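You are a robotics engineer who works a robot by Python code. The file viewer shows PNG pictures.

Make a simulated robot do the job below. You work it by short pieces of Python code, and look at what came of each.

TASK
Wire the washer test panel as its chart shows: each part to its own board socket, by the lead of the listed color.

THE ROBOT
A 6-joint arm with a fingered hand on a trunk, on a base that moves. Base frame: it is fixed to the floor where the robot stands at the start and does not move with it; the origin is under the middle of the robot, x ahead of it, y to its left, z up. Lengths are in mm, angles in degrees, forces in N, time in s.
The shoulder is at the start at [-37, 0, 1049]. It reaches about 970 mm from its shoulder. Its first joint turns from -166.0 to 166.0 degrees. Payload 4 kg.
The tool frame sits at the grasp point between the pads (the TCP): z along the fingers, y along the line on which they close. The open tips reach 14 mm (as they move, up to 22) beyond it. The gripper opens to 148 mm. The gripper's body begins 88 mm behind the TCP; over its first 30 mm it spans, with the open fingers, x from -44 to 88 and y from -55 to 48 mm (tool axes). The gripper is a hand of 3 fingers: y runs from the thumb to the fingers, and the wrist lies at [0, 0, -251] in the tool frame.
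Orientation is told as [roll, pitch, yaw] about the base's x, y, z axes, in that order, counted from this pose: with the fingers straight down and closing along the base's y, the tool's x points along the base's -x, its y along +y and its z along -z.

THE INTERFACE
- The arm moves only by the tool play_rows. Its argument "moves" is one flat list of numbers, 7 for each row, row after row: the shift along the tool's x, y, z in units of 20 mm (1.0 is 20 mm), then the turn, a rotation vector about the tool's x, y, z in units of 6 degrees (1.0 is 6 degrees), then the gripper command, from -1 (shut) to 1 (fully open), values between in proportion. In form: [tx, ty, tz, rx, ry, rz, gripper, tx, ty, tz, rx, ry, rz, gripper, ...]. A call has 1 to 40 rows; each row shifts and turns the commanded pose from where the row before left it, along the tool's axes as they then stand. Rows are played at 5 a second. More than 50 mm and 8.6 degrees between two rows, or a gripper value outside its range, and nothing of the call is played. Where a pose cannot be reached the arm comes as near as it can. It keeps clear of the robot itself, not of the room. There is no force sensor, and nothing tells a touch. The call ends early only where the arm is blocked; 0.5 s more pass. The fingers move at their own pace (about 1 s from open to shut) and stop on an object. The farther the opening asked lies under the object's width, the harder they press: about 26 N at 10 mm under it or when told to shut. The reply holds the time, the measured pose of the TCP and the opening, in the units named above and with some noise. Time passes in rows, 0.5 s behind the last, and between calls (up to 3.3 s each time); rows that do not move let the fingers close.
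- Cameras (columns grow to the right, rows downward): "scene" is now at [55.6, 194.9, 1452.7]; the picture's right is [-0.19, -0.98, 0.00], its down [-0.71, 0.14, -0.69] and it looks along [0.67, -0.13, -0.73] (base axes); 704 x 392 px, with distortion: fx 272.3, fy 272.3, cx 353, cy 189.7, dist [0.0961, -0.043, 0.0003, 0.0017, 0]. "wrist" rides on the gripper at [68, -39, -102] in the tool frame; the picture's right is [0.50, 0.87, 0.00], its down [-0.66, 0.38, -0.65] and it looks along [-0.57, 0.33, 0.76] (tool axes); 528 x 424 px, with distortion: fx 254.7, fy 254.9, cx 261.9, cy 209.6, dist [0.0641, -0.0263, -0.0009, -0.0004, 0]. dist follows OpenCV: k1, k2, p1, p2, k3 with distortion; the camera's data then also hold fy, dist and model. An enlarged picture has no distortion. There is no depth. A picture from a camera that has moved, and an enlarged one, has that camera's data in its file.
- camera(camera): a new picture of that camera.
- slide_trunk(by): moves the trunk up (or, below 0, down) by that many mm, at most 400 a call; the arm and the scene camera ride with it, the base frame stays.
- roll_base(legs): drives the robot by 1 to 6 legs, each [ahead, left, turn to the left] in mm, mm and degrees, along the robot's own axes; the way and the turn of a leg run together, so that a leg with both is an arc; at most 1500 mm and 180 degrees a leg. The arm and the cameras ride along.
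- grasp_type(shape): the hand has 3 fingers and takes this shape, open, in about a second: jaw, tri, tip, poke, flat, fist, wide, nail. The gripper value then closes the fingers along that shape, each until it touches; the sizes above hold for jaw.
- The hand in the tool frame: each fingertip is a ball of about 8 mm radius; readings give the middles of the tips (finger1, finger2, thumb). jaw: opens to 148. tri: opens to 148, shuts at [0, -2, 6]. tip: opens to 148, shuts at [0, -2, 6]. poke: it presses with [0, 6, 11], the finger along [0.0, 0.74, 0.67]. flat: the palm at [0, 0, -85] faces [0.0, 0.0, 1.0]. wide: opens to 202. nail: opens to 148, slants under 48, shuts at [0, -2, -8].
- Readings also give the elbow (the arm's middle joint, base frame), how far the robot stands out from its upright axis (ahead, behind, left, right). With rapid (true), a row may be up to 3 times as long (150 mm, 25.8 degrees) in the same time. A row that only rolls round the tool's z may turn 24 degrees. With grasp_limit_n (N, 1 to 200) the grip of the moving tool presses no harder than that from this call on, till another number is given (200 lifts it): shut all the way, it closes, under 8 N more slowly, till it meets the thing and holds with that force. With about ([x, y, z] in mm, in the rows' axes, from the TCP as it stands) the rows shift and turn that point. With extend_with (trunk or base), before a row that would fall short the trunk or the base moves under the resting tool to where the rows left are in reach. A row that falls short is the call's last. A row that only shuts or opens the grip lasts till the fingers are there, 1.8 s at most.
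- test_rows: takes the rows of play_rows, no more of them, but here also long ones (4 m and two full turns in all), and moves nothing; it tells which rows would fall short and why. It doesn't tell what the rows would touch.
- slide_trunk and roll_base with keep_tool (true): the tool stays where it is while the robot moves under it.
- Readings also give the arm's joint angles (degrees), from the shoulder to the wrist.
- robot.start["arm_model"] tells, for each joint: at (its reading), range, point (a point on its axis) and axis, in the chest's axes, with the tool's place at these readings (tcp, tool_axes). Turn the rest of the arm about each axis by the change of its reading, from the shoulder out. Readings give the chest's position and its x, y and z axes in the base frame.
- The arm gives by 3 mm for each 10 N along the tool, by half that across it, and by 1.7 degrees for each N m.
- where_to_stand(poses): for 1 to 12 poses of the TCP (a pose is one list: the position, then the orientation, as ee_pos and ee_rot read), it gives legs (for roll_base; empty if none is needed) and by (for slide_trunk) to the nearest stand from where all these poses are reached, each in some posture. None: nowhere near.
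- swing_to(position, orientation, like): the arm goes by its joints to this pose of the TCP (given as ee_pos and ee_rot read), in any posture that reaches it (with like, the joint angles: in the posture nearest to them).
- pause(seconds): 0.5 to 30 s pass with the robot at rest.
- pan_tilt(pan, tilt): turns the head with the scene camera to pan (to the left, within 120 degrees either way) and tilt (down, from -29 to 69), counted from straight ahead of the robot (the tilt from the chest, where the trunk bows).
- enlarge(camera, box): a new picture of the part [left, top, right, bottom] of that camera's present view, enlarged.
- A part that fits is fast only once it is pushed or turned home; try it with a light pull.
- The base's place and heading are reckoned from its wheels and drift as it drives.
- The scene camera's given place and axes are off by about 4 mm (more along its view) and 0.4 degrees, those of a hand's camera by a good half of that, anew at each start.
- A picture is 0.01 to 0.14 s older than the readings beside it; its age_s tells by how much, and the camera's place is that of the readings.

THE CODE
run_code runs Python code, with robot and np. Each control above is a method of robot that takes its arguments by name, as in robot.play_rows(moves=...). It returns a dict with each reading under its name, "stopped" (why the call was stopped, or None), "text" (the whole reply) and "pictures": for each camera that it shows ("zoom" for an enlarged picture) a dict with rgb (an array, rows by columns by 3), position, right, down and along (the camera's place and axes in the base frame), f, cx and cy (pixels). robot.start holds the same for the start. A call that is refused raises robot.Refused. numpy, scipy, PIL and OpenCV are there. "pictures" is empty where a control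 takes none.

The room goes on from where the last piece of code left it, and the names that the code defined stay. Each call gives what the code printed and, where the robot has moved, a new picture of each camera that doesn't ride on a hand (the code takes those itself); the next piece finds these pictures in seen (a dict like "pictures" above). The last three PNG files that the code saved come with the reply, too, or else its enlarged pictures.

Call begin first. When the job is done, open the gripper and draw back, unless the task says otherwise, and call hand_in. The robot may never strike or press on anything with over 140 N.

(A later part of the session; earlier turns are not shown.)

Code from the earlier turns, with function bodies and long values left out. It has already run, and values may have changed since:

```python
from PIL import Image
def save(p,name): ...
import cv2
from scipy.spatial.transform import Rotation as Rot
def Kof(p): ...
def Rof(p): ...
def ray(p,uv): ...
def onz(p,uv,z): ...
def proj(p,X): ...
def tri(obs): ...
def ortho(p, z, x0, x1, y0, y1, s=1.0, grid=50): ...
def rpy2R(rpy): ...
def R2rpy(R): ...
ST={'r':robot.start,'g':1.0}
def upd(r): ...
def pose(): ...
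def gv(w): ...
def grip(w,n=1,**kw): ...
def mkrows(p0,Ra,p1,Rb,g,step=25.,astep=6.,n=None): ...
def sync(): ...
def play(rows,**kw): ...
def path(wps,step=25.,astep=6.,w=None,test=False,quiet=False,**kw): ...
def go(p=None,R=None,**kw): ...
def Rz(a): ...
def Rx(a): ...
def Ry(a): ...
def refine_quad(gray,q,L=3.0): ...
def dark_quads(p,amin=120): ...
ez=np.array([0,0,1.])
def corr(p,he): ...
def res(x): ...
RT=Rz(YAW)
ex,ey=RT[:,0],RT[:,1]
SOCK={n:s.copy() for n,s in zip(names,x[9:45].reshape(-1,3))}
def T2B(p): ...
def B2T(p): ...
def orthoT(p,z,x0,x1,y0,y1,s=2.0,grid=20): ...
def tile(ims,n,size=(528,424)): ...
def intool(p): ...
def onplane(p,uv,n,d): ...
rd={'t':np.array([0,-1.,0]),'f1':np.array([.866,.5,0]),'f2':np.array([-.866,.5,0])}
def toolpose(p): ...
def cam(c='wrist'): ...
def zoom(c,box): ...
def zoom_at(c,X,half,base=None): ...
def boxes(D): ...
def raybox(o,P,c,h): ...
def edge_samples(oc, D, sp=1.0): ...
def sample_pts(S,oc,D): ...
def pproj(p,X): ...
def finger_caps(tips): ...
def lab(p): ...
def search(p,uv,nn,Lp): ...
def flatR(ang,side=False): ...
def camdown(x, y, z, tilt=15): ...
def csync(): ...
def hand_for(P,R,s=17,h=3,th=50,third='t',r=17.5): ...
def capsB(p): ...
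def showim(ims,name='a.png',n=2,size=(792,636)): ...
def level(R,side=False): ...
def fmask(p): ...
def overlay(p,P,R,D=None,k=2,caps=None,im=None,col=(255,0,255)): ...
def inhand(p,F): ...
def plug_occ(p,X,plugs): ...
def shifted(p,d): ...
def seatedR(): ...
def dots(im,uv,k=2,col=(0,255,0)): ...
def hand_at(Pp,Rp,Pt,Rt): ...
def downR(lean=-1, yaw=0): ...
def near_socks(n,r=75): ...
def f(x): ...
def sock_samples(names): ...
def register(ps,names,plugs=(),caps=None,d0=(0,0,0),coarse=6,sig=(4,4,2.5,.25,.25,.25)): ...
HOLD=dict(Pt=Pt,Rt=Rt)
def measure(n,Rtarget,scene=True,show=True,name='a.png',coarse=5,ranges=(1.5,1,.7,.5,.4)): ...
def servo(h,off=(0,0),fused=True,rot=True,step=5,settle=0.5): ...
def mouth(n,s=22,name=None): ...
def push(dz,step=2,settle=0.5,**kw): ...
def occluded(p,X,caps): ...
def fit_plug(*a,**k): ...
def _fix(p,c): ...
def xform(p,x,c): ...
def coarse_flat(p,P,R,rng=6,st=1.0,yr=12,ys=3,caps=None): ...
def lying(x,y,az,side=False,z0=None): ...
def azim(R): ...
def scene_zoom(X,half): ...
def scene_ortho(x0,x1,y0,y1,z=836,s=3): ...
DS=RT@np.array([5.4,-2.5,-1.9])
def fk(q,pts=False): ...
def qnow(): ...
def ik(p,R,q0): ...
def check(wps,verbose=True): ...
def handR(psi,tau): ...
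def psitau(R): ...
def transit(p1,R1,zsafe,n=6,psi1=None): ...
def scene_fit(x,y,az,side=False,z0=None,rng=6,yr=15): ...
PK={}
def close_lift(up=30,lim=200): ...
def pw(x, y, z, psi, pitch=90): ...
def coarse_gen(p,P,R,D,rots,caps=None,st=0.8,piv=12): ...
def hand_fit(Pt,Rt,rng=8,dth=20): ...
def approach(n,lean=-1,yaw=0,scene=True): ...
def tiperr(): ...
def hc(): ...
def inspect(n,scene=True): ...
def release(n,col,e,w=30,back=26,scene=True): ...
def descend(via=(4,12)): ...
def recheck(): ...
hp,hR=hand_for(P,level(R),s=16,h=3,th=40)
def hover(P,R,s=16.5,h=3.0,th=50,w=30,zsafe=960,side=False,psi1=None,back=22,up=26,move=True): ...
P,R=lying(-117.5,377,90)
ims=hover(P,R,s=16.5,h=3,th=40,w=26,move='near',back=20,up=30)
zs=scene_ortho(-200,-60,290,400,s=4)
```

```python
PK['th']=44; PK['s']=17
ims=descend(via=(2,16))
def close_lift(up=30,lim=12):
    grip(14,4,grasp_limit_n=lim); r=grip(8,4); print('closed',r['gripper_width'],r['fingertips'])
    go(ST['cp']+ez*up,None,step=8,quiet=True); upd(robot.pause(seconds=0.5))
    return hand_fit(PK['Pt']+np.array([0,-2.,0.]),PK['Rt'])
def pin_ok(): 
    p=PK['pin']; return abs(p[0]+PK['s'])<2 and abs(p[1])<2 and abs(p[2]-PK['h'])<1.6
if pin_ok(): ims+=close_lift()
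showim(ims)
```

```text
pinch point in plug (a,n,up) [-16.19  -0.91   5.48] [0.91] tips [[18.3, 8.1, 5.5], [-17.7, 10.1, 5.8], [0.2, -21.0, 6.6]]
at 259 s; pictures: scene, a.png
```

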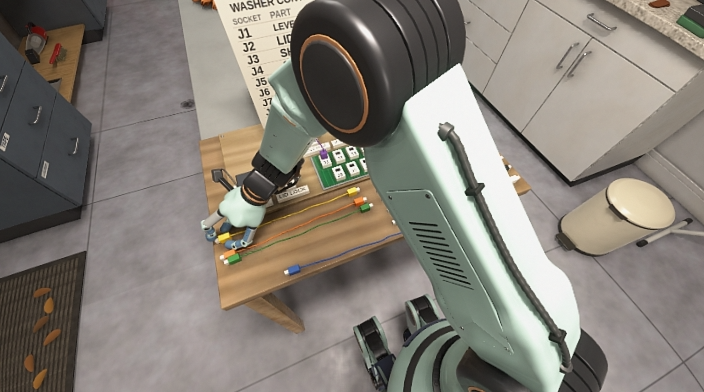

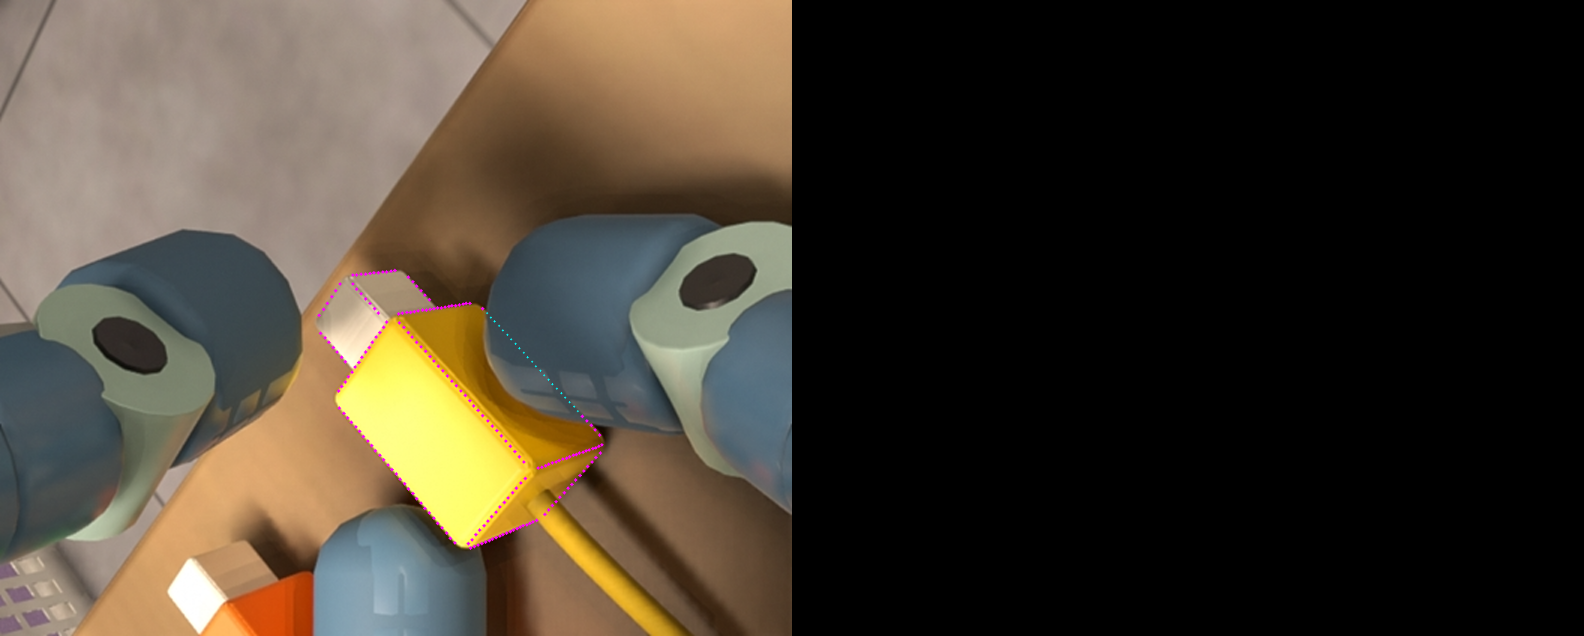

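```python
def adjust():
    d=PK['Rl']@(np.array([-PK['s'],0,PK['h']])-PK['pin'])
    go(ST['cp']+ST['cR']@d,None,step=3,quiet=True); upd(robot.pause(seconds=0.5)); PK['Pt']=PK['Pt']-d
    return recheck()
PK['h']=2.7
ims=adjust()
if pin_ok(): ims+=close_lift()
showim(ims)
```

```text
pinch point in plug (a,n,up) [-16.11  -0.08   4.86] [0.91] tips [[19.4, 8.3, 4.7], [-17.7, 10.1, 5.8], [0.2, -21.0, 6.6]]
at 260 s; pictures: scene, a.png
```

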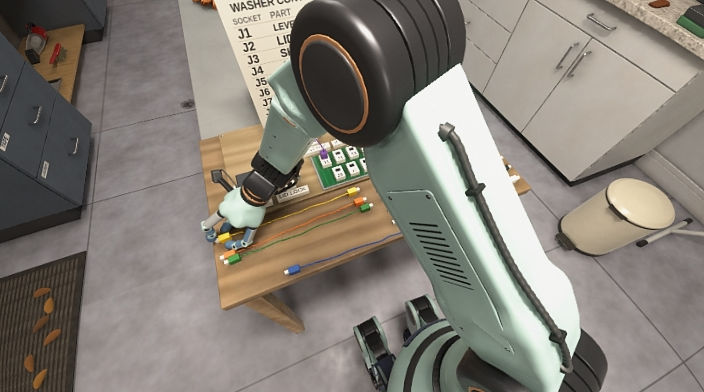

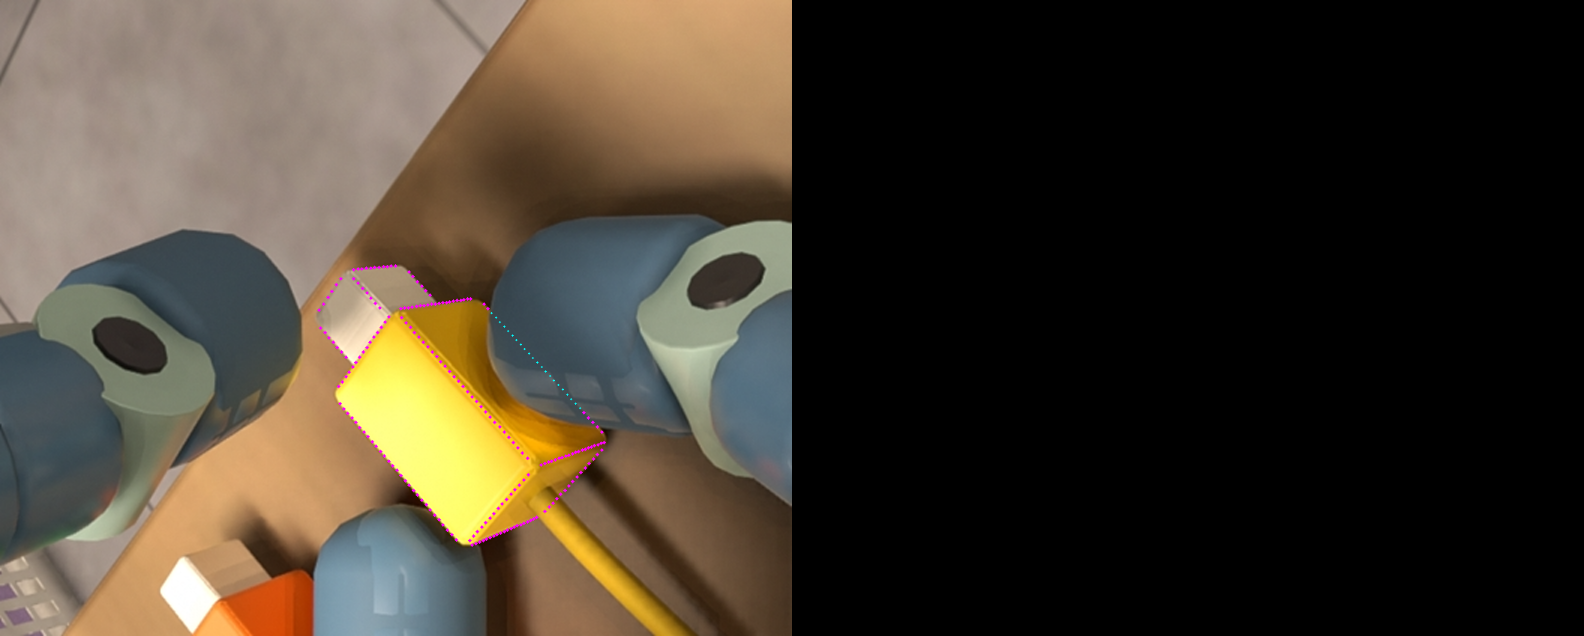

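```python
go(ST['cp']+ez*3.5,None,quiet=True)
r=grip(13,5,grasp_limit_n=6); print(r['gripper_width'],r['fingertips'])
p0=ST['cp'].copy()
go(p0+ez*32,None,step=8,quiet=True)
ims=hand_fit(PK['Pt'],PK['Rt']); showim(ims,n=1)
```

```text
13.5 [[13.6, 6.7, 6.8], [-13.4, 6.4, 6.6], [0.2, -15.3, 5.7]]
in hand [-1.42 -1.3  21.91] theta 44.3 a [ 0.01 -0.72  0.7 ] n [-1.   -0.01  0.01] [0.91] [153] 
  tips in plug [[-17.4, -15.0, 4.8], [-16.3, 11.8, 5.6], [-1.3, -1.7, 21.4]]
at 264 s; pictures: scene, a.png
```

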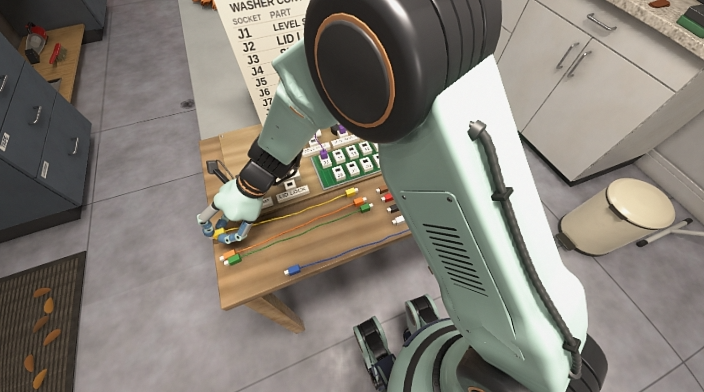

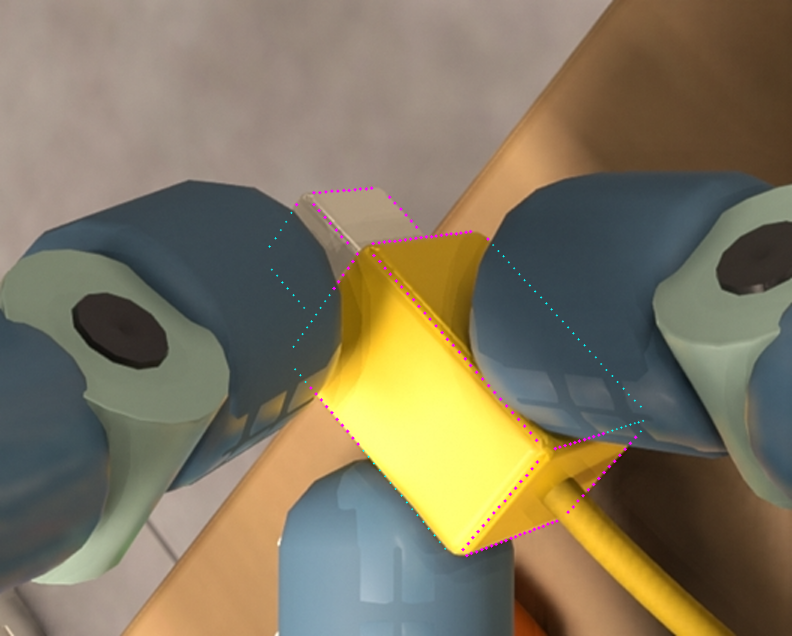

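```python
XO=-1.4
def hand_for(P,R,s=17,h=3,th=50,third='t',r=17.5):
    a,n,u=R.T; t=np.radians(th); z=a*np.sin(t)-u*np.cos(t); e3=a*np.cos(t)+u*np.sin(t); et=rd[third]/np.linalg.norm(rd[third])
    Rh=np.stack([e3,np.cross(z,e3),z],1)@np.stack([et,np.cross(ez,et),ez],1).T
    return P-s*a+h*u-Rh@(-0.5*r*et+6*ez+np.array([XO,0,0])),Rh
def recheck():
    z=zoom('wrist',[185,105,345,233]); caps=capsB(z); best=None
    F=fit_plug([z],z['tp']+z['tR']@PK['Pt'],z['tR']@PK['Rt'],sig=(2,2,2,2,2,3),ranges=(2,1.5,1,.7,.5),caps=[caps])
    if F['inl'][0]<0.7:
        P1,R1=coarse_flat(z,z['tp']+z['tR']@PK['Pt'],z['tR']@PK['Rt'],rng=9,yr=12,ys=3,caps=caps)
        F1=fit_plug([z],P1,R1,sig=(2,2,2,2,2,3),ranges=(2,1.5,1,.7,.5),caps=[caps])
        if F1['inl'][0]>F['inl'][0]: F=F1
    Pt,Rt=inhand(z,F); pin=np.array([XO,8.75,6.]); Rl2=z['tR'].T@level(F['R'])
    print('pinch point in plug (a,n,up)',(pin-Pt)@Rl2,F['inl'],'tips',ST['r']['fingertips']); PK.update(Pt=Pt,Rt=Rt,Rl=Rl2,pin=(pin-Pt)@Rl2,inl=F['inl'][0])
    return [overlay(z,F['P'],F['R'],caps=caps)]
def pin_ok(): 
    p=PK['pin']; return abs(p[0]+PK['s'])<1.6 and abs(p[1])<1.8 and abs(p[2]-PK['h'])<1.1 and PK['inl']>0.65
def hand_fit(Pt,Rt,rng=7,dth=17.5):
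    zz=zoom('wrist',[205,130,325,226]); caps=capsB(zz); ST['sock']=None; tR=zz['tR']
    Pt=np.array(Pt); Pt[0]=XO; a=Rt[:,0].copy(); a[0]=0; a/=np.linalg.norm(a); n=np.array([np.sign(Rt[0,1]),0,0.]) if abs(Rt[0,1])>0.7 else None
    if n is not None: Rt=np.stack([a,n,np.cross(a,n)],1)
    else: u=np.array([np.sign(Rt[0,2]),0,0.]); Rt=np.stack([a,np.cross(u,a),u],1)
    g=np.arange(-rng,rng+.01,0.7); D=np.array([tR@[0,y,z_] for y in g for z_ in g])
    rots=[Rot.from_rotvec(tR[:,0]*np.radians(t)).as_matrix() for t in np.arange(-dth,dth+.1,2.5)]
    c=coarse_gen(zz,zz['tp']+tR@Pt,tR@Rt,D,rots)
    Fs=[fit_plug([zz],k[1],k[2],sig=(2,0.5,2,2.5,5,2.5),ranges=(1.2,.8,.5,.4),caps=[caps]) for k in c[:3]]
    F=max(Fs,key=lambda F:F['inl'][0]*F['n'][0]**0.5)
    HOLD['Pt'],HOLD['Rt']=inhand(zz,F); a=HOLD['Rt'][:,0]; tips=np.array(ST['r']['fingertips'])
    print('in hand',HOLD['Pt'],'theta',np.degrees(np.arctan2(a[2],-a[1])).round(1),'a',a,'n',HOLD['Rt'][:,1],F['inl'],F['n'],'\n  tips in plug',((tips-HOLD['Pt'])@HOLD['Rt']).round(1).tolist())
    return [overlay(zz,F['P'],F['R'],caps=caps)]
# carry over to the open lane (same height as at the pick) and let go
Rk=ST['cR'].copy(); p1=p0-ex*100-ey*8
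path([(p1+ez*32,Rk),(p1+ez*0.3,Rk)],step=8,quiet=True)
grip(30,4,grasp_limit_n=12)
PK['Pt'],PK['Rt']=HOLD['Pt'],HOLD['Rt']; ims=recheck()
zs=scene_ortho(-280,-60,0,400,s=3); showim(ims,n=1); Image.fromarray(zs).save('b.png')
```

```text
pinch point in plug (a,n,up) [-13.23  -0.46   4.55] [0.84] tips [[19.9, 12.2, 6.5], [-20.0, 12.3, 6.7], [1.0, -22.4, 5.4]]
at 269 s; pictures: scene, a.png, b.png
```

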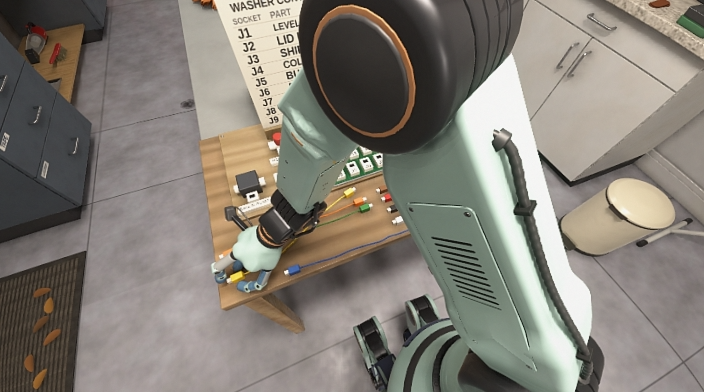

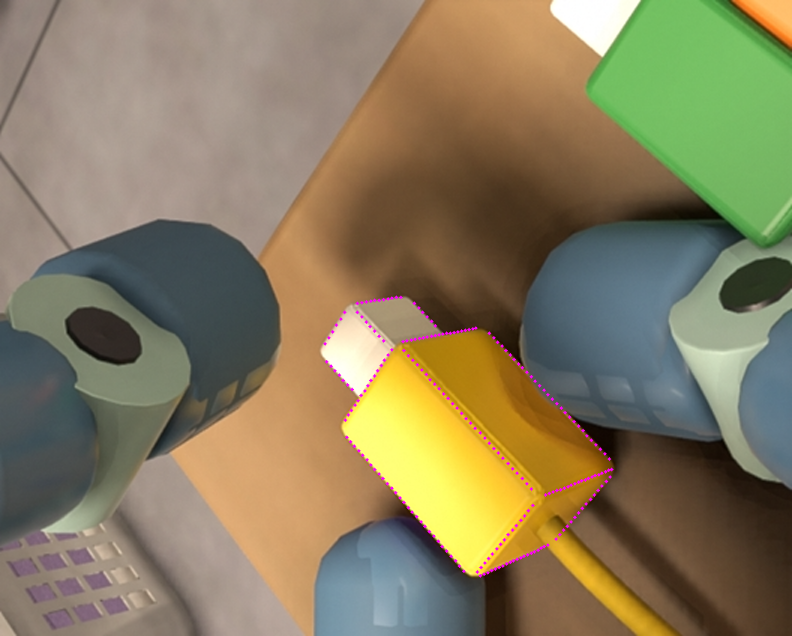

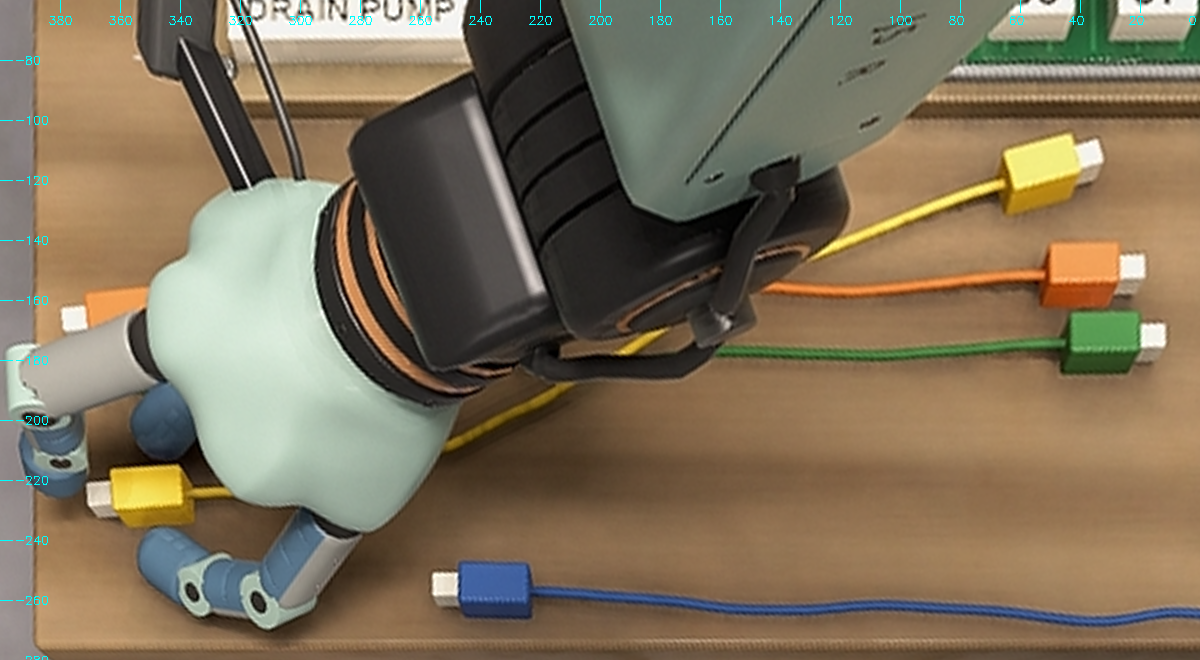

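```python
def regrip(s=16.5,h=3.0,th=50):
    P=ST['cp']+ST['cR']@PK['Pt']; R=ST['cR']@PK['Rt']; hp,hR=hand_for(P,level(R),s=s,h=h,th=th)
    go(hp,hR,step=4,astep=4,quiet=True); upd(robot.pause(seconds=0.5)); PK.update(s=s,h=h,th=th,Pt=hR.T@(P-hp),Rt=hR.T@R)
    return recheck()
ims=regrip()
if not pin_ok(): ims=adjust()
if pin_ok():
    ims+=close_lift(25); go(ST['cp']+ey*42-ex*10,None,step=8,quiet=True)
showim(ims); Image.fromarray(scene_ortho(-280,-60,0,400,s=3)).save('b.png')
```

```text
pinch point in plug (a,n,up) [-15.63   0.2    3.23] [0.92] tips [[19.9, 12.2, 6.5], [-20.0, 12.3, 6.7], [1.0, -22.4, 5.4]]
closed 16.5 [[13.1, 4.6, 3.8], [-11.6, 3.7, 4.2], [0.5, -8.9, 1.5]]
in hand [-1.44 -0.74 19.22] theta 53.1 a [-0.  -0.6  0.8] n [-1.    0.01  0.  ] [0.83] [132] 
  tips in plug [[-15.8, -14.3, 4.1], [-14.7, 10.4, 5.0], [-9.3, -2.1, 17.1]]
at 277 s; pictures: scene, a.png, b.png
```

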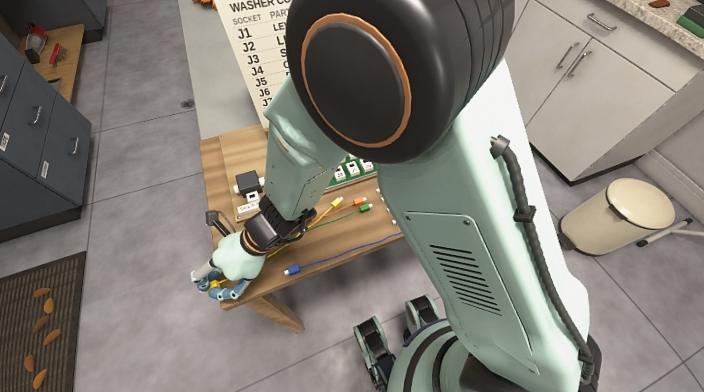

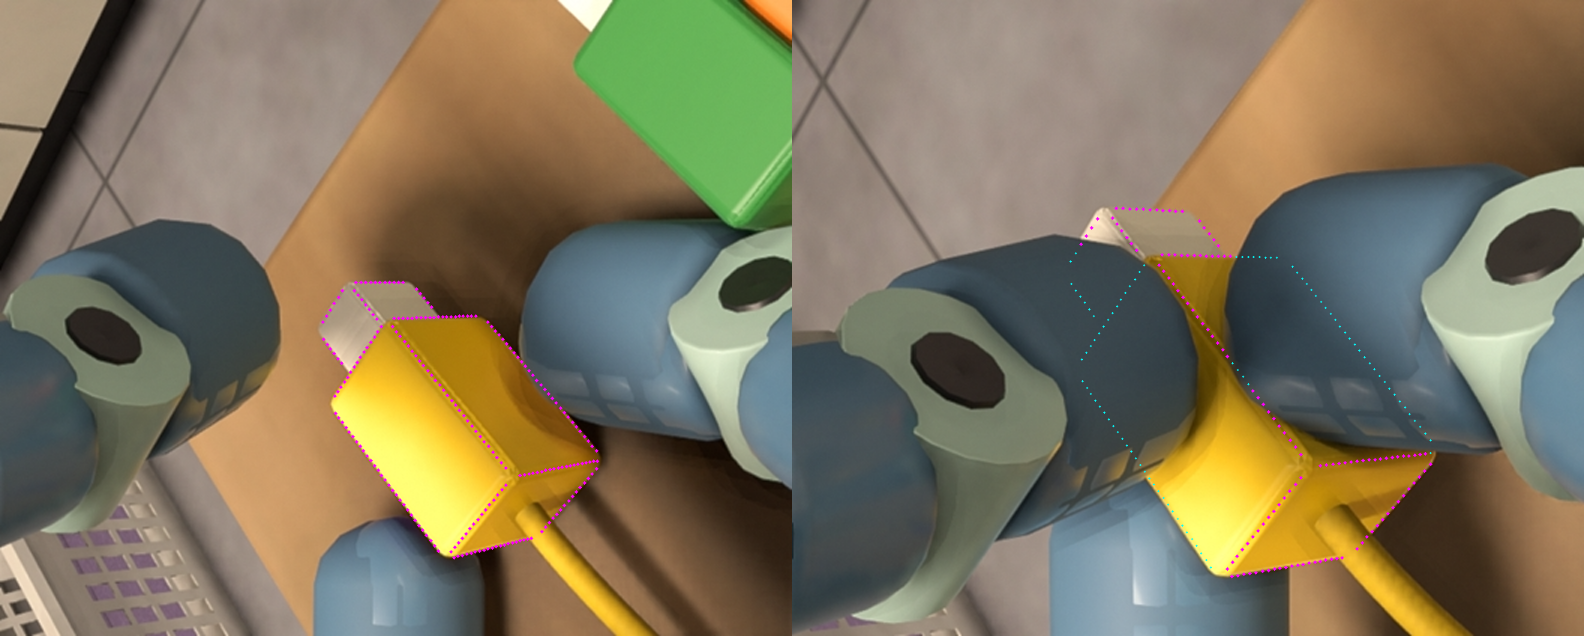

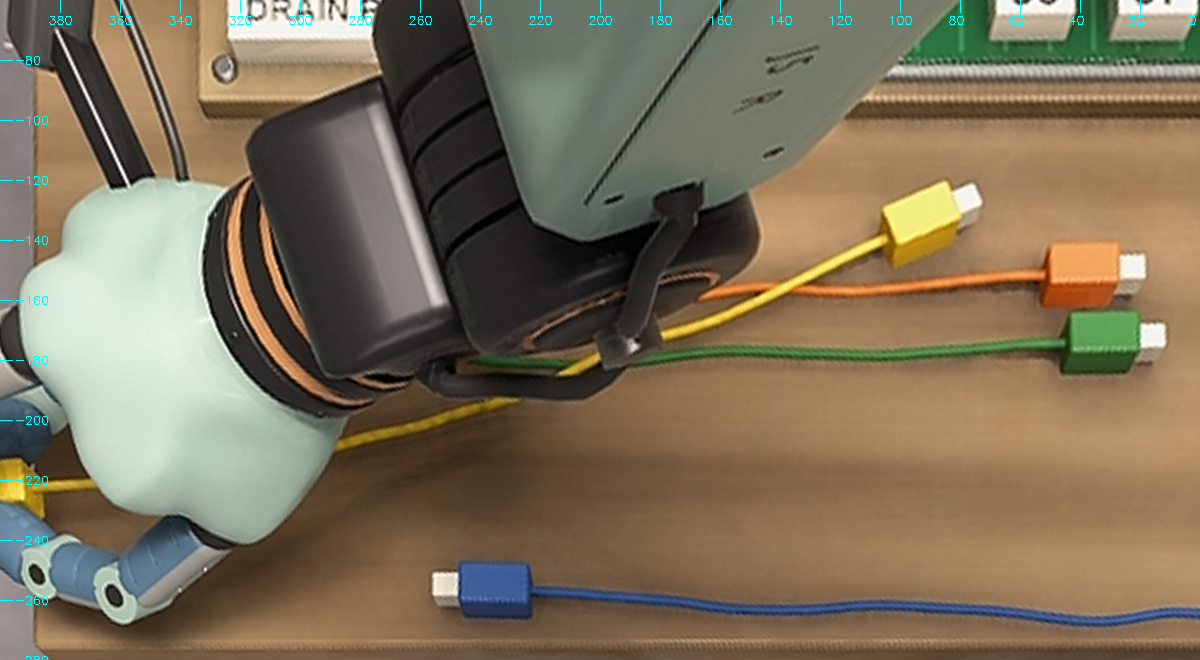

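```python
csync()
wps=[pw(-200,365,875,90,30),pw(-150,310,905,90,90),pw(-70,220,905,90),pw(-50,187,895,90)]
assert check(wps)
path(wps,step=18,astep=6,quiet=True)
ims=hand_fit(HOLD['Pt'],HOLD['Rt'],rng=3,dth=7.5)
approach('LID',lean=1,scene=False); print(tiperr())
```

```text
check True min [-51.  17.  73. -35.  26.  56.] max [-35.  42. 124.  73.  91. 152.] end [-36.  39.  77. -35.  83. 141.]
in hand [-1.58 -0.28 19.46] theta 54.1 a [-0.01 -0.59  0.81] n [-1.    0.02  0.  ] [0.8] [132] 
  tips in plug [[-16.2, -14.0, 4.8], [-14.6, 10.3, 5.4], [-8.9, -2.1, 16.6]]
wrist: reg [-0.1  -4.27  0.12] [-0.01 -0.02 -0.02] n120 inl0.99 | plug dx [-0.02 -0.2   0.62  1.21 -1.03 -0.17] [0.66] [133]
   rel [-0.12 -4.17 18.98] ang [ 0.74 -0.   -1.12]
[-0.12 -4.06 10.12]
at 285 s; pictures: scene, a.png
```

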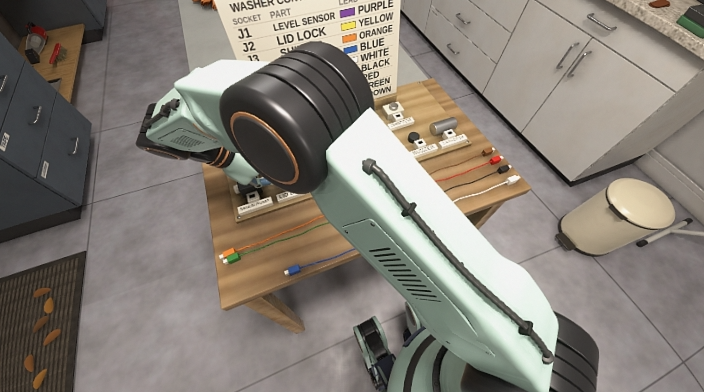

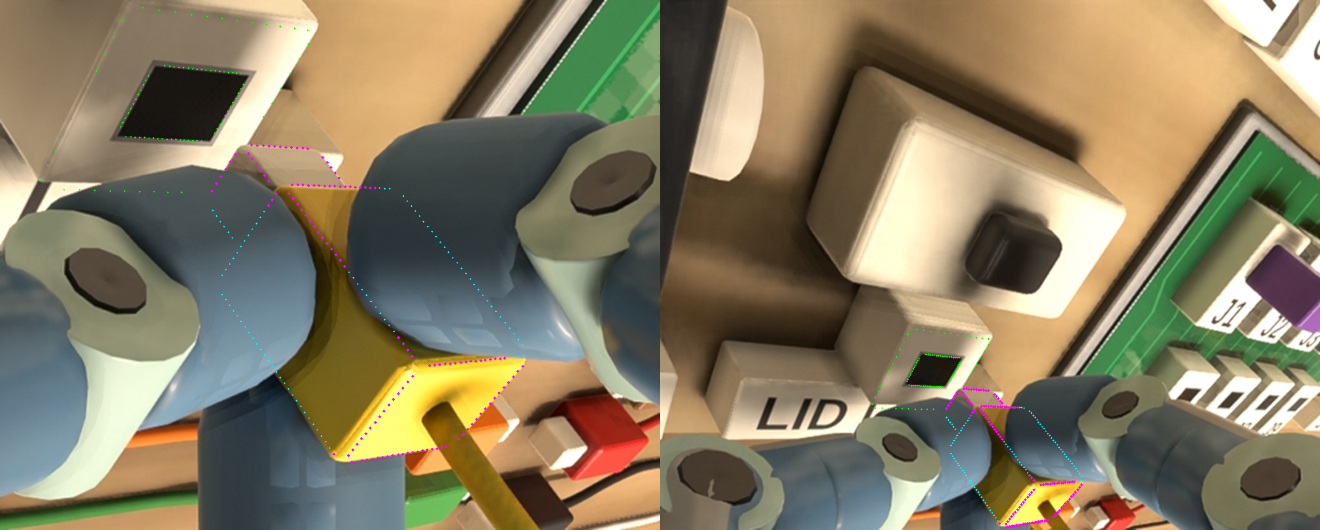

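```python
def measure(n,Rtarget,scene=True,show=True,name='a.png',coarse=5,ranges=(1.5,1,.7,.5,.4),rad=170,sig=(2,0.7,2,3,6,3)):
    c=SOCK[n]; b=cam(); Pt,Rt=HOLD['Pt'],HOLD['Rt']; ST['sock']=n
    ctr=b['tp']+b['tR']@(Pt-Rt[:,0]*4)
    zz=zoom_at('wrist',ctr,58,b); zw=zoom('wrist',[130,0,400,217]); caps=capsB(zz)
    ps=[zw,zz]; ns=near_socks(n,rad)
    uv=proj(b,[SOCK[m] for m in ns]); dep=np.array([(SOCK[m]-b['position'])@b['along'] for m in ns])
    if ((uv[:,0]>395)&(uv[:,0]<520)&(uv[:,1]>5)&(uv[:,1]<190)&(dep>20)).any(): ps.append(zoom('wrist',[300,10,528,193]))
    if ((uv[:,0]<135)&(uv[:,0]>8)&(uv[:,1]>5)&(uv[:,1]<190)&(dep>20)).any(): ps.append(zoom('wrist',[0,10,228,193]))
    F=fit_plug([zz],zz['tp']+zz['tR']@Pt,zz['tR']@Rt,sig=sig,ranges=ranges,caps=[caps])
    xw,iw=register(ps,ns,plugs=[(F['P'],F['R'])],caps=caps,coarse=coarse,d0=ST.get('dw',np.zeros(3)))
    ST['dw']=xw[:3].copy()
    z2=xform(zz,xw,c); zw2=xform(zw,xw,c); Pt1,Rt1=inhand(zz,F); P1,R1=z2['tp']+z2['tR']@Pt1,z2['tR']@Rt1; caps2=capsB(z2)
    ang=lambda R:np.degrees(Rot.from_matrix(R@Rtarget.T).as_rotvec())@RT
    print(f"wrist: reg {xw[:3]@RT} n{iw['n']} inl{iw['inl']:.2f} | plug Pt {Pt1} {F['inl']} {F['n']} rel {(P1-c)@RT} ang {ang(R1)}")
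    ims=[overlay(z2,P1,R1,caps=caps2),dots(overlay(zw2,P1,R1,caps=caps2),pproj(zw2,iw['X'][iw['ok'][0]]))]
    dots(ims[0],pproj(z2,iw['X'][iw['ok'][1]]))
    P2,R2=P1,R1
    if scene:
        zs=zoom_at('scene',c+[0,0,15],58)
        xs,i_s=register([zs],near_socks(n,100),plugs=[(P1-DS,R1)],caps=[(a-DS,b_-DS,r) for a,b_,r in caps2],d0=DS,coarse=3,sig=(3,3,0.5,.05,.05,.05))
        zs2=xform(zs,xs,c)
        F2=fit_plug([z2,zs2],P1,R1,sig=(2,2,2,2,2,2),ranges=(1.5,1.2,.8,.6,.5),caps=[caps2,caps2],slide=[2.,1e-3],wts=[1,0.8])
        P2,R2=F2['P'],F2['R']
        print(f"   scene: reg {xs[:3]@RT} n{i_s['n']} inl{i_s['inl']:.2f} | {F2['inl']} {F2['n']} slide {F2['sl'][0]:.2f} rel {(P2-c)@RT} ang {ang(R2)}")
        im=dots(overlay(zs2,P2,R2,caps=caps2,k=4),pproj(zs2,i_s['X'][i_s['ok'][0]]),k=4); u=(pproj(zs2,(P2+[0,0,6])[None])[0]*4).astype(int)
        def crop(im): 
            im=cv2.copyMakeBorder(im,300,300,300,300,cv2.BORDER_CONSTANT); return im[u[1]+300-212:u[1]+300+212,u[0]+300-264:u[0]+300+264]
        ims+=[crop(im)]
    if show: showim(ims,name,n=3,size=(528,424))
    HOLD['Pt'],HOLD['Rt']=Pt1,Rt1
    HOLD['last']=dict(P=P2,R=R2,Pw=P1,Rw=R1,z=z2,raw=zz,n=n,Rtarget=Rtarget,ims=ims,inl=F['inl'][0],rinl=iw['inl'])
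    return P2,R2
measure('LID',downR(1),scene=False,coarse=2,show=False)
servo(11.0)
measure('LID',downR(1),scene=False,coarse=2.5); print(tiperr())
```

```text
wrist: reg [ 0.53 -3.3   1.03] n362 inl0.98 | plug Pt [-1.42 -0.51 19.35] [0.8] [131] rel [ 0.45 -3.6  19.72] ang [ 0.59 -0.15 -1.46]
wrist: reg [ 1.93 -2.16  2.28] n266 inl0.87 | plug Pt [-1.39 -0.57 19.21] [0.67] [132] rel [ 0.32  1.04 11.99] ang [-0.24 -0.5   0.92]
[0.4  1.01 3.13]
at 287 s; pictures: scene, a.png
```

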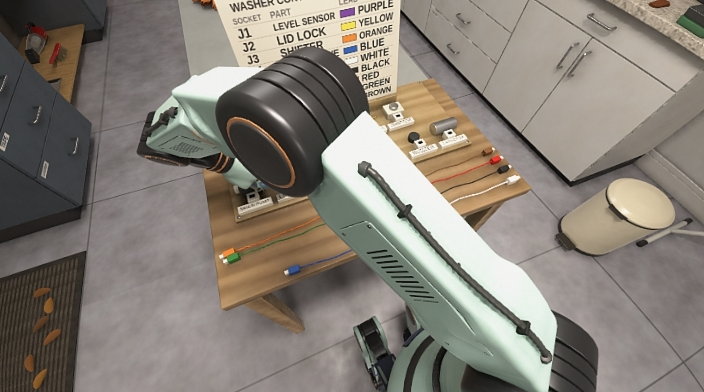

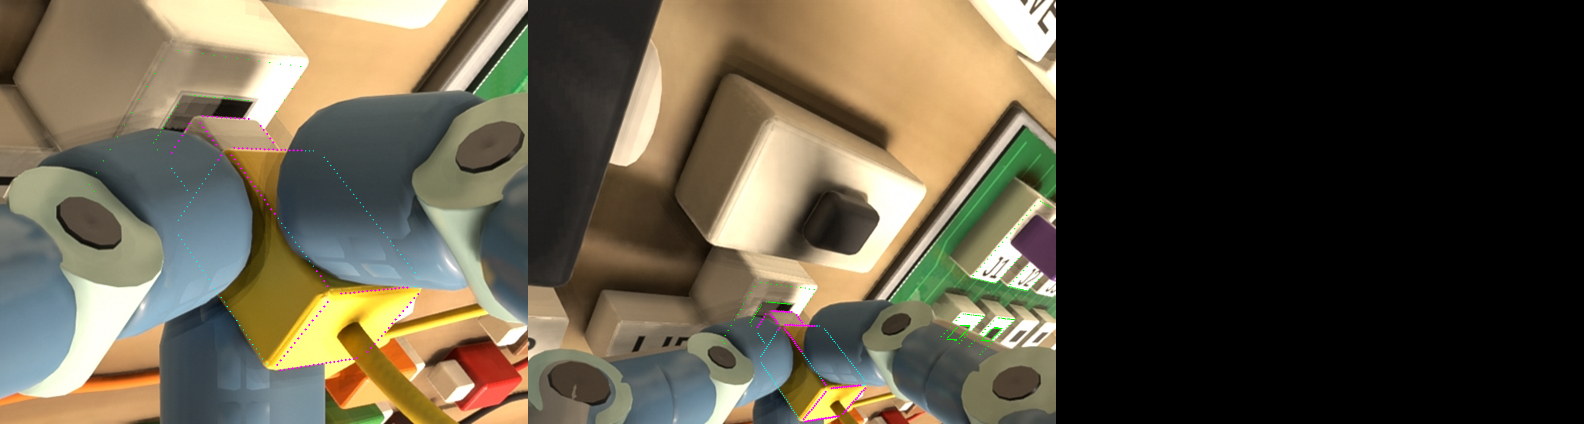

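```python
servo(9.0,off=(0,0.3),rot=False,step=2)
measure('LID',downR(1),scene=False,coarse=2,show=False); print(tiperr())
im1,_=mouth('LID')
push(1.8)
measure('LID',downR(1),scene=False,coarse=2,show=False); print(tiperr()); hc()
im2,_=mouth('LID')
Image.fromarray(np.hstack([im1,im2])).save('a.png')
```

```text
wrist: reg [ 1.26 -5.24  1.26] n239 inl0.82 | plug Pt [-1.79 -0.12 19.85] [0.63] [128] rel [-0.49 -1.07  8.56] ang [ 0.31 -0.4   1.88]
[-0.43 -1.02 -0.3 ]
wrist: reg [ 0.59 -3.18  1.58] n246 inl0.82 | plug Pt [-2.25  0.4  19.66] [0.79] [109] rel [-1.17 -1.59  7.67] ang [-3.07  2.06  2.91]
[-1.48 -2.08 -1.18]
   hand-cmd [-0.26 -0.85  0.25] tips [[12.5, 5.0, 3.5], [-11.8, 4.2, 4.5], [0.2, -8.8, 2.0]]
at 289 s; pictures: scene, a.png
```

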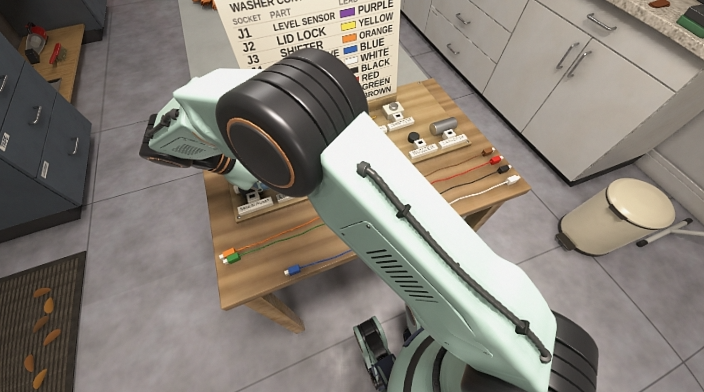

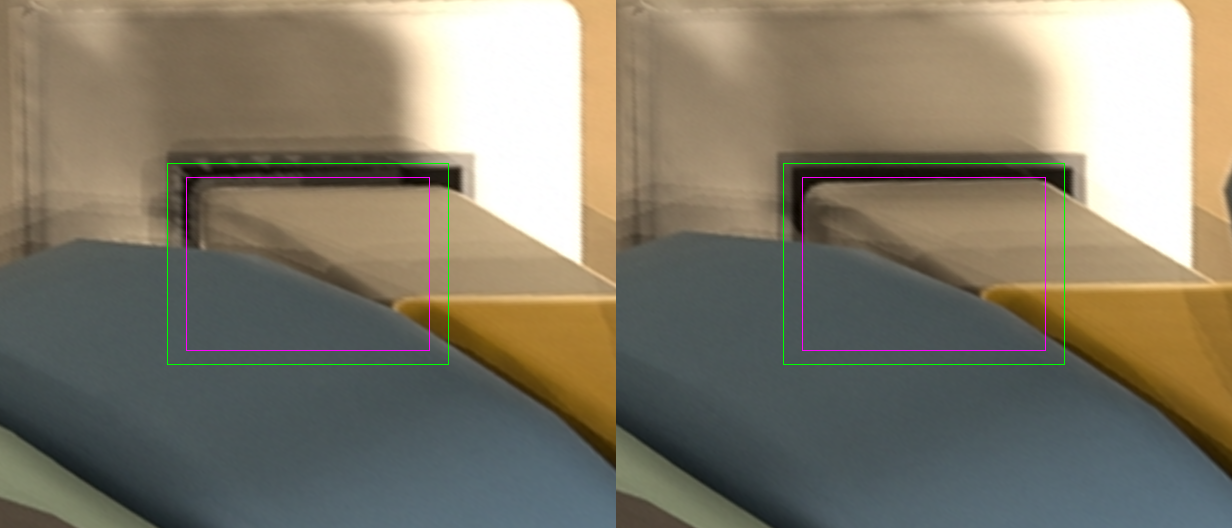

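```python
_reg=register
def register(ps,names,plugs=(),caps=None,d0=(0,0,0),coarse=6,sig=(4,4,2.5,.25,.25,.25)):
    x,info=_reg(ps,names,plugs,caps,d0,coarse,sig)
    if 'tp' in ps[0] and len(names)>1:
        c=SOCK[names[0]]; q=[xform(p,x,c) for p in ps[:2]]; T=lambda a:c+Rot.from_rotvec(np.radians(x[3:])).apply(a-c)+x[:3]
        x2,i2=_reg(q,names[:1],[(T(P),R) for P,R in plugs],None if caps is None else [(T(a),T(b),r) for a,b,r in caps],(0,0,0),0,(.6,.6,.02,.001,.001,.001))
        if i2['n']>=20: x=x.copy(); x[:3]+=x2[:3]
    return x,info
def pushhome(n,lean,scene=True,steps=((0.7,4,13),(1.0,4.5,200),(1.0,5,200))):
    for dy,dz,lim in steps:
        go(ST['cp']-lean*ey*dy-ez*dz,None,step=2,quiet=True,grasp_limit_n=lim); upd(robot.pause(seconds=0.5))
        measure(n,downR(lean),scene=scene,coarse=2.5); e=hc()
    return e
ST['g']=-1.0
e=pushhome('LID',1,scene=False)
```

```text
wrist: reg [ 1.87 -3.34  1.67] n240 inl0.75 | plug Pt [-2.52  1.03 19.62] [0.84] [108] rel [-1.12 -1.85  5.32] ang [-3.99  2.01  2.86]
   hand-cmd [0.07 0.1  1.48] tips [[12.5, 5.0, 3.5], [-11.8, 6.0, 4.3], [0.2, -8.8, 2.0]]
wrist: reg [-0.22 -2.97  1.69] n268 inl0.67 | plug Pt [-1.92  1.19 18.74] [0.73] [102] rel [-0.88 -1.82  3.92] ang [-3.   -0.03  2.86]
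   hand-cmd [-0.29  0.73  3.77] tips [[12.1, 5.7, 3.1], [-11.2, 4.9, 4.5], [-0.6, -6.1, 0.9]]
wrist: reg [ 0.83 -2.96  2.17] n174 inl0.78 | plug Pt [-1.87  1.13 18.63] [0.83] [81] rel [-1.26 -1.53 -0.98] ang [-3.06 -0.31  3.23]
   hand-cmd [-0.84  1.94  3.8 ] tips [[12.1, 5.7, 3.1], [-11.2, 4.9, 4.5], [-0.6, -6.1, 0.9]]
at 293 s; pictures: scene, a.png
```

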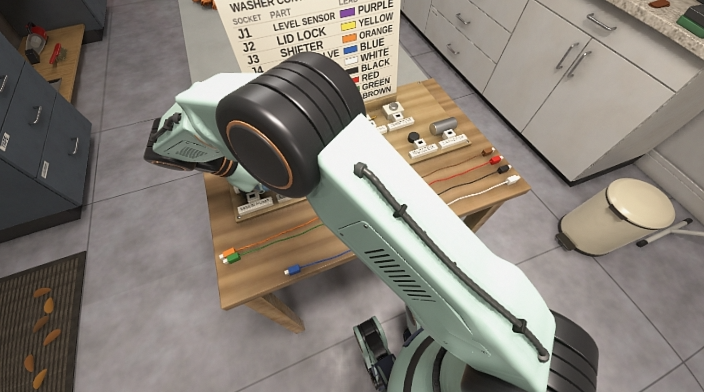

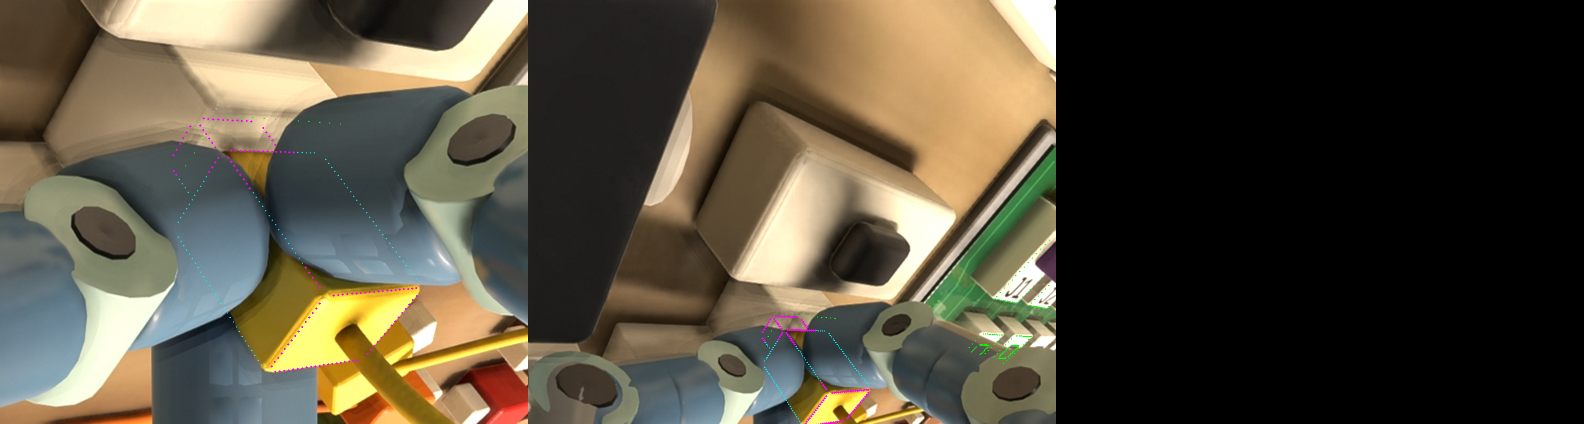

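```python
e=pushhome('LID',1,scene=False,steps=((0.5,3,200),))
ims=release('LID','yellow',e,scene=False); showim(ims,n=1,size=(660,530))
```

```text
wrist: reg [ 1.38 -2.85  2.37] n177 inl0.81 | plug Pt [-1.84  1.32 18.3 ] [0.84] [79] rel [-0.77 -2.05 -0.75] ang [-1.68 -0.06  3.16]
   hand-cmd [-0.3   1.84  6.68] tips [[12.1, 5.7, 3.1], [-11.0, 6.8, 4.0], [-0.6, -6.1, 0.9]]
seated LID [ 0.44  0.71 -0.49] ang [0.37 3.57 0.39] [0.11]
at 299 s; pictures: scene, a.png
```

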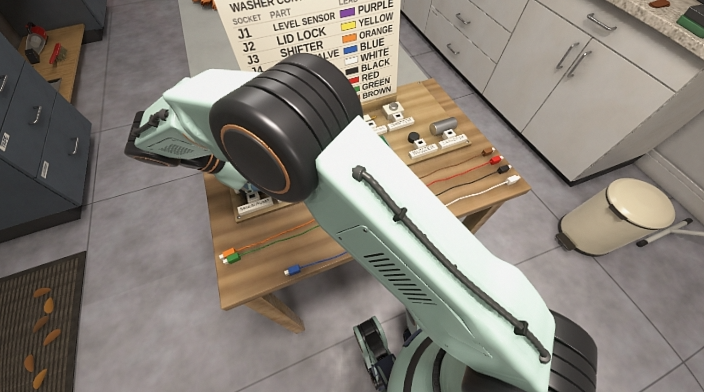

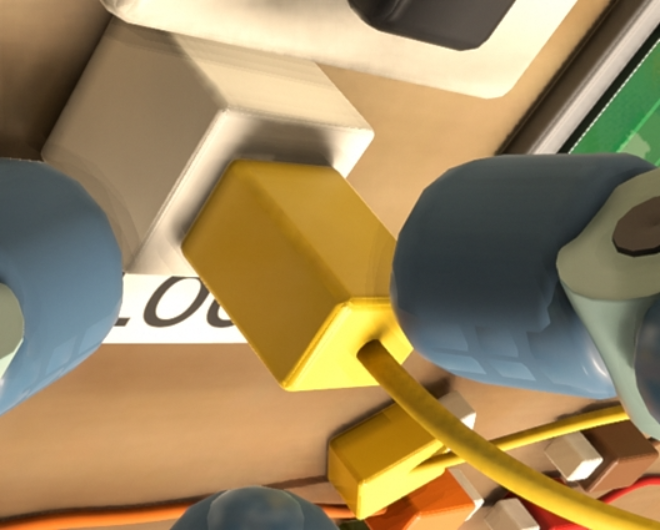

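```python
def park(y=-150,x=-170,z=1060):
    csync(); wps=transit(T2B([x,y,z]),handR(-130,0),z)
    assert check(wps,False); path(wps,step=35,astep=8,quiet=True)
def scene_check(n,lean=-1):
    c=SOCK[n]; zs=zoom_at('scene',c+[0,0,15],58); xs,i_s=register([zs],near_socks(n,140),d0=DS,coarse=3,sig=(3,3,0.5,.05,.05,.05)); zs2=xform(zs,xs,c); ST['sock']=n
    Rg=downR(lean); F=fit_plug([zs2],c,Rg,sig=(.25,.4,3,2,2,2),ranges=(2,1.2,1,1),caps=[[]]); ST['sock']=None
    print('seated',n,(F['P']-c)@RT,'ang',np.degrees(Rot.from_matrix(F['R']@Rg.T).as_rotvec())@RT,F['inl'])
    u=(pproj(zs2,(c+[0,0,8])[None])[0]*4).astype(int); im=cv2.copyMakeBorder(cv2.resize(zs['rgb'],None,fx=4,fy=4,interpolation=cv2.INTER_CUBIC),300,300,300,300,cv2.BORDER_CONSTANT)
    return im[u[1]+300-212:u[1]+300+212,u[0]+300-264:u[0]+300+264]
csync(); go(ST['cp']+ey*45+ez*35,None,step=15,quiet=True)
park()
im=scene_check('LID',1); zs=zoom_at('scene',T2B([-100,130,860]),90); showim([im],n=1,size=(528,424)); save(zs,'b.png')
Image.fromarray(scene_ortho(-240,-60,-30,210,s=4)).save('c.png')
```

```text
seated LID [-0.07 -0.31  0.16] ang [ 0.14 -1.52  1.33] [0.74]
at 306 s; pictures: scene, a.png, b.png, c.png
```

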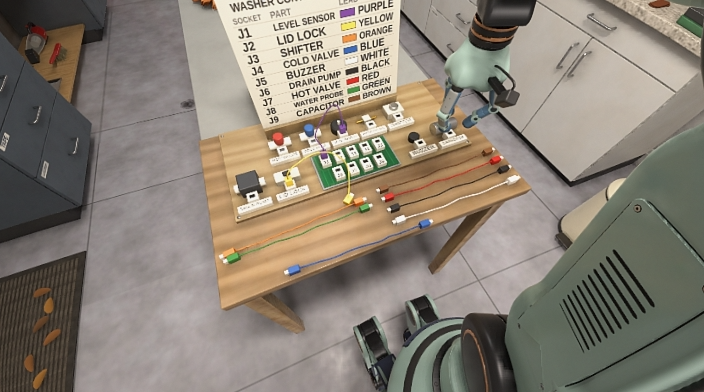

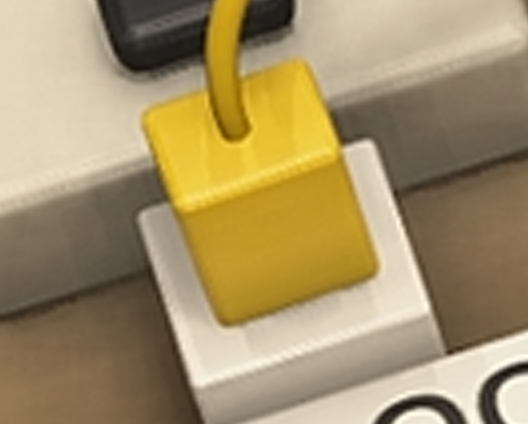

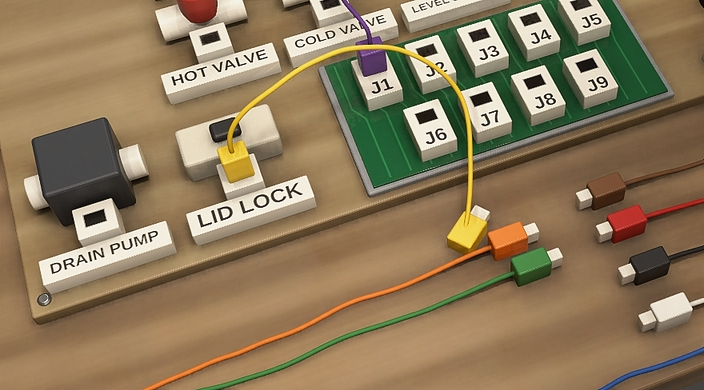

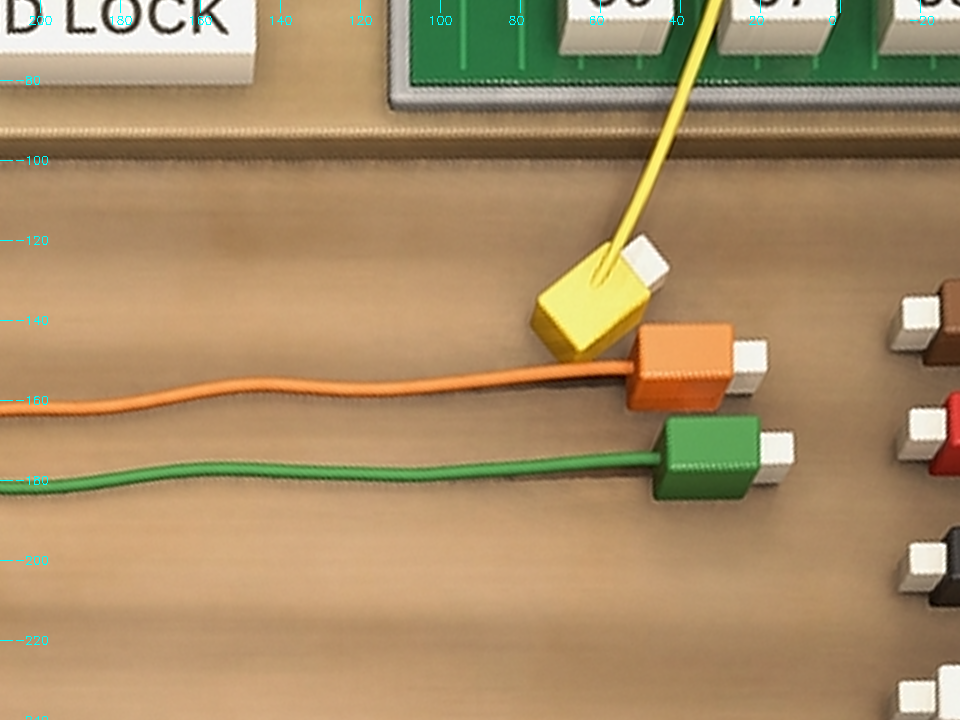

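```python
X=T2B([-135,60,833])
ims=[scene_zoom(X,30)['rgb'][:,110:594]]
csync(); R1=handR(-120,0); wps=transit(T2B([-200,50,950]),R1,1040); assert check(wps,False); path(wps,step=30,astep=8,quiet=True,w=100)
ims.append(zoom_at('wrist',X,50))
R1=handR(-30,0); wps=[(T2B([-170,-30,950]),R1)]; assert check(wps,False); path(wps,step=30,astep=8,quiet=True)
ims.append(zoom_at('wrist',X,50)); ims.append(cam())
showim(ims)
```

```text
at 314 s; pictures: scene, a.png
```

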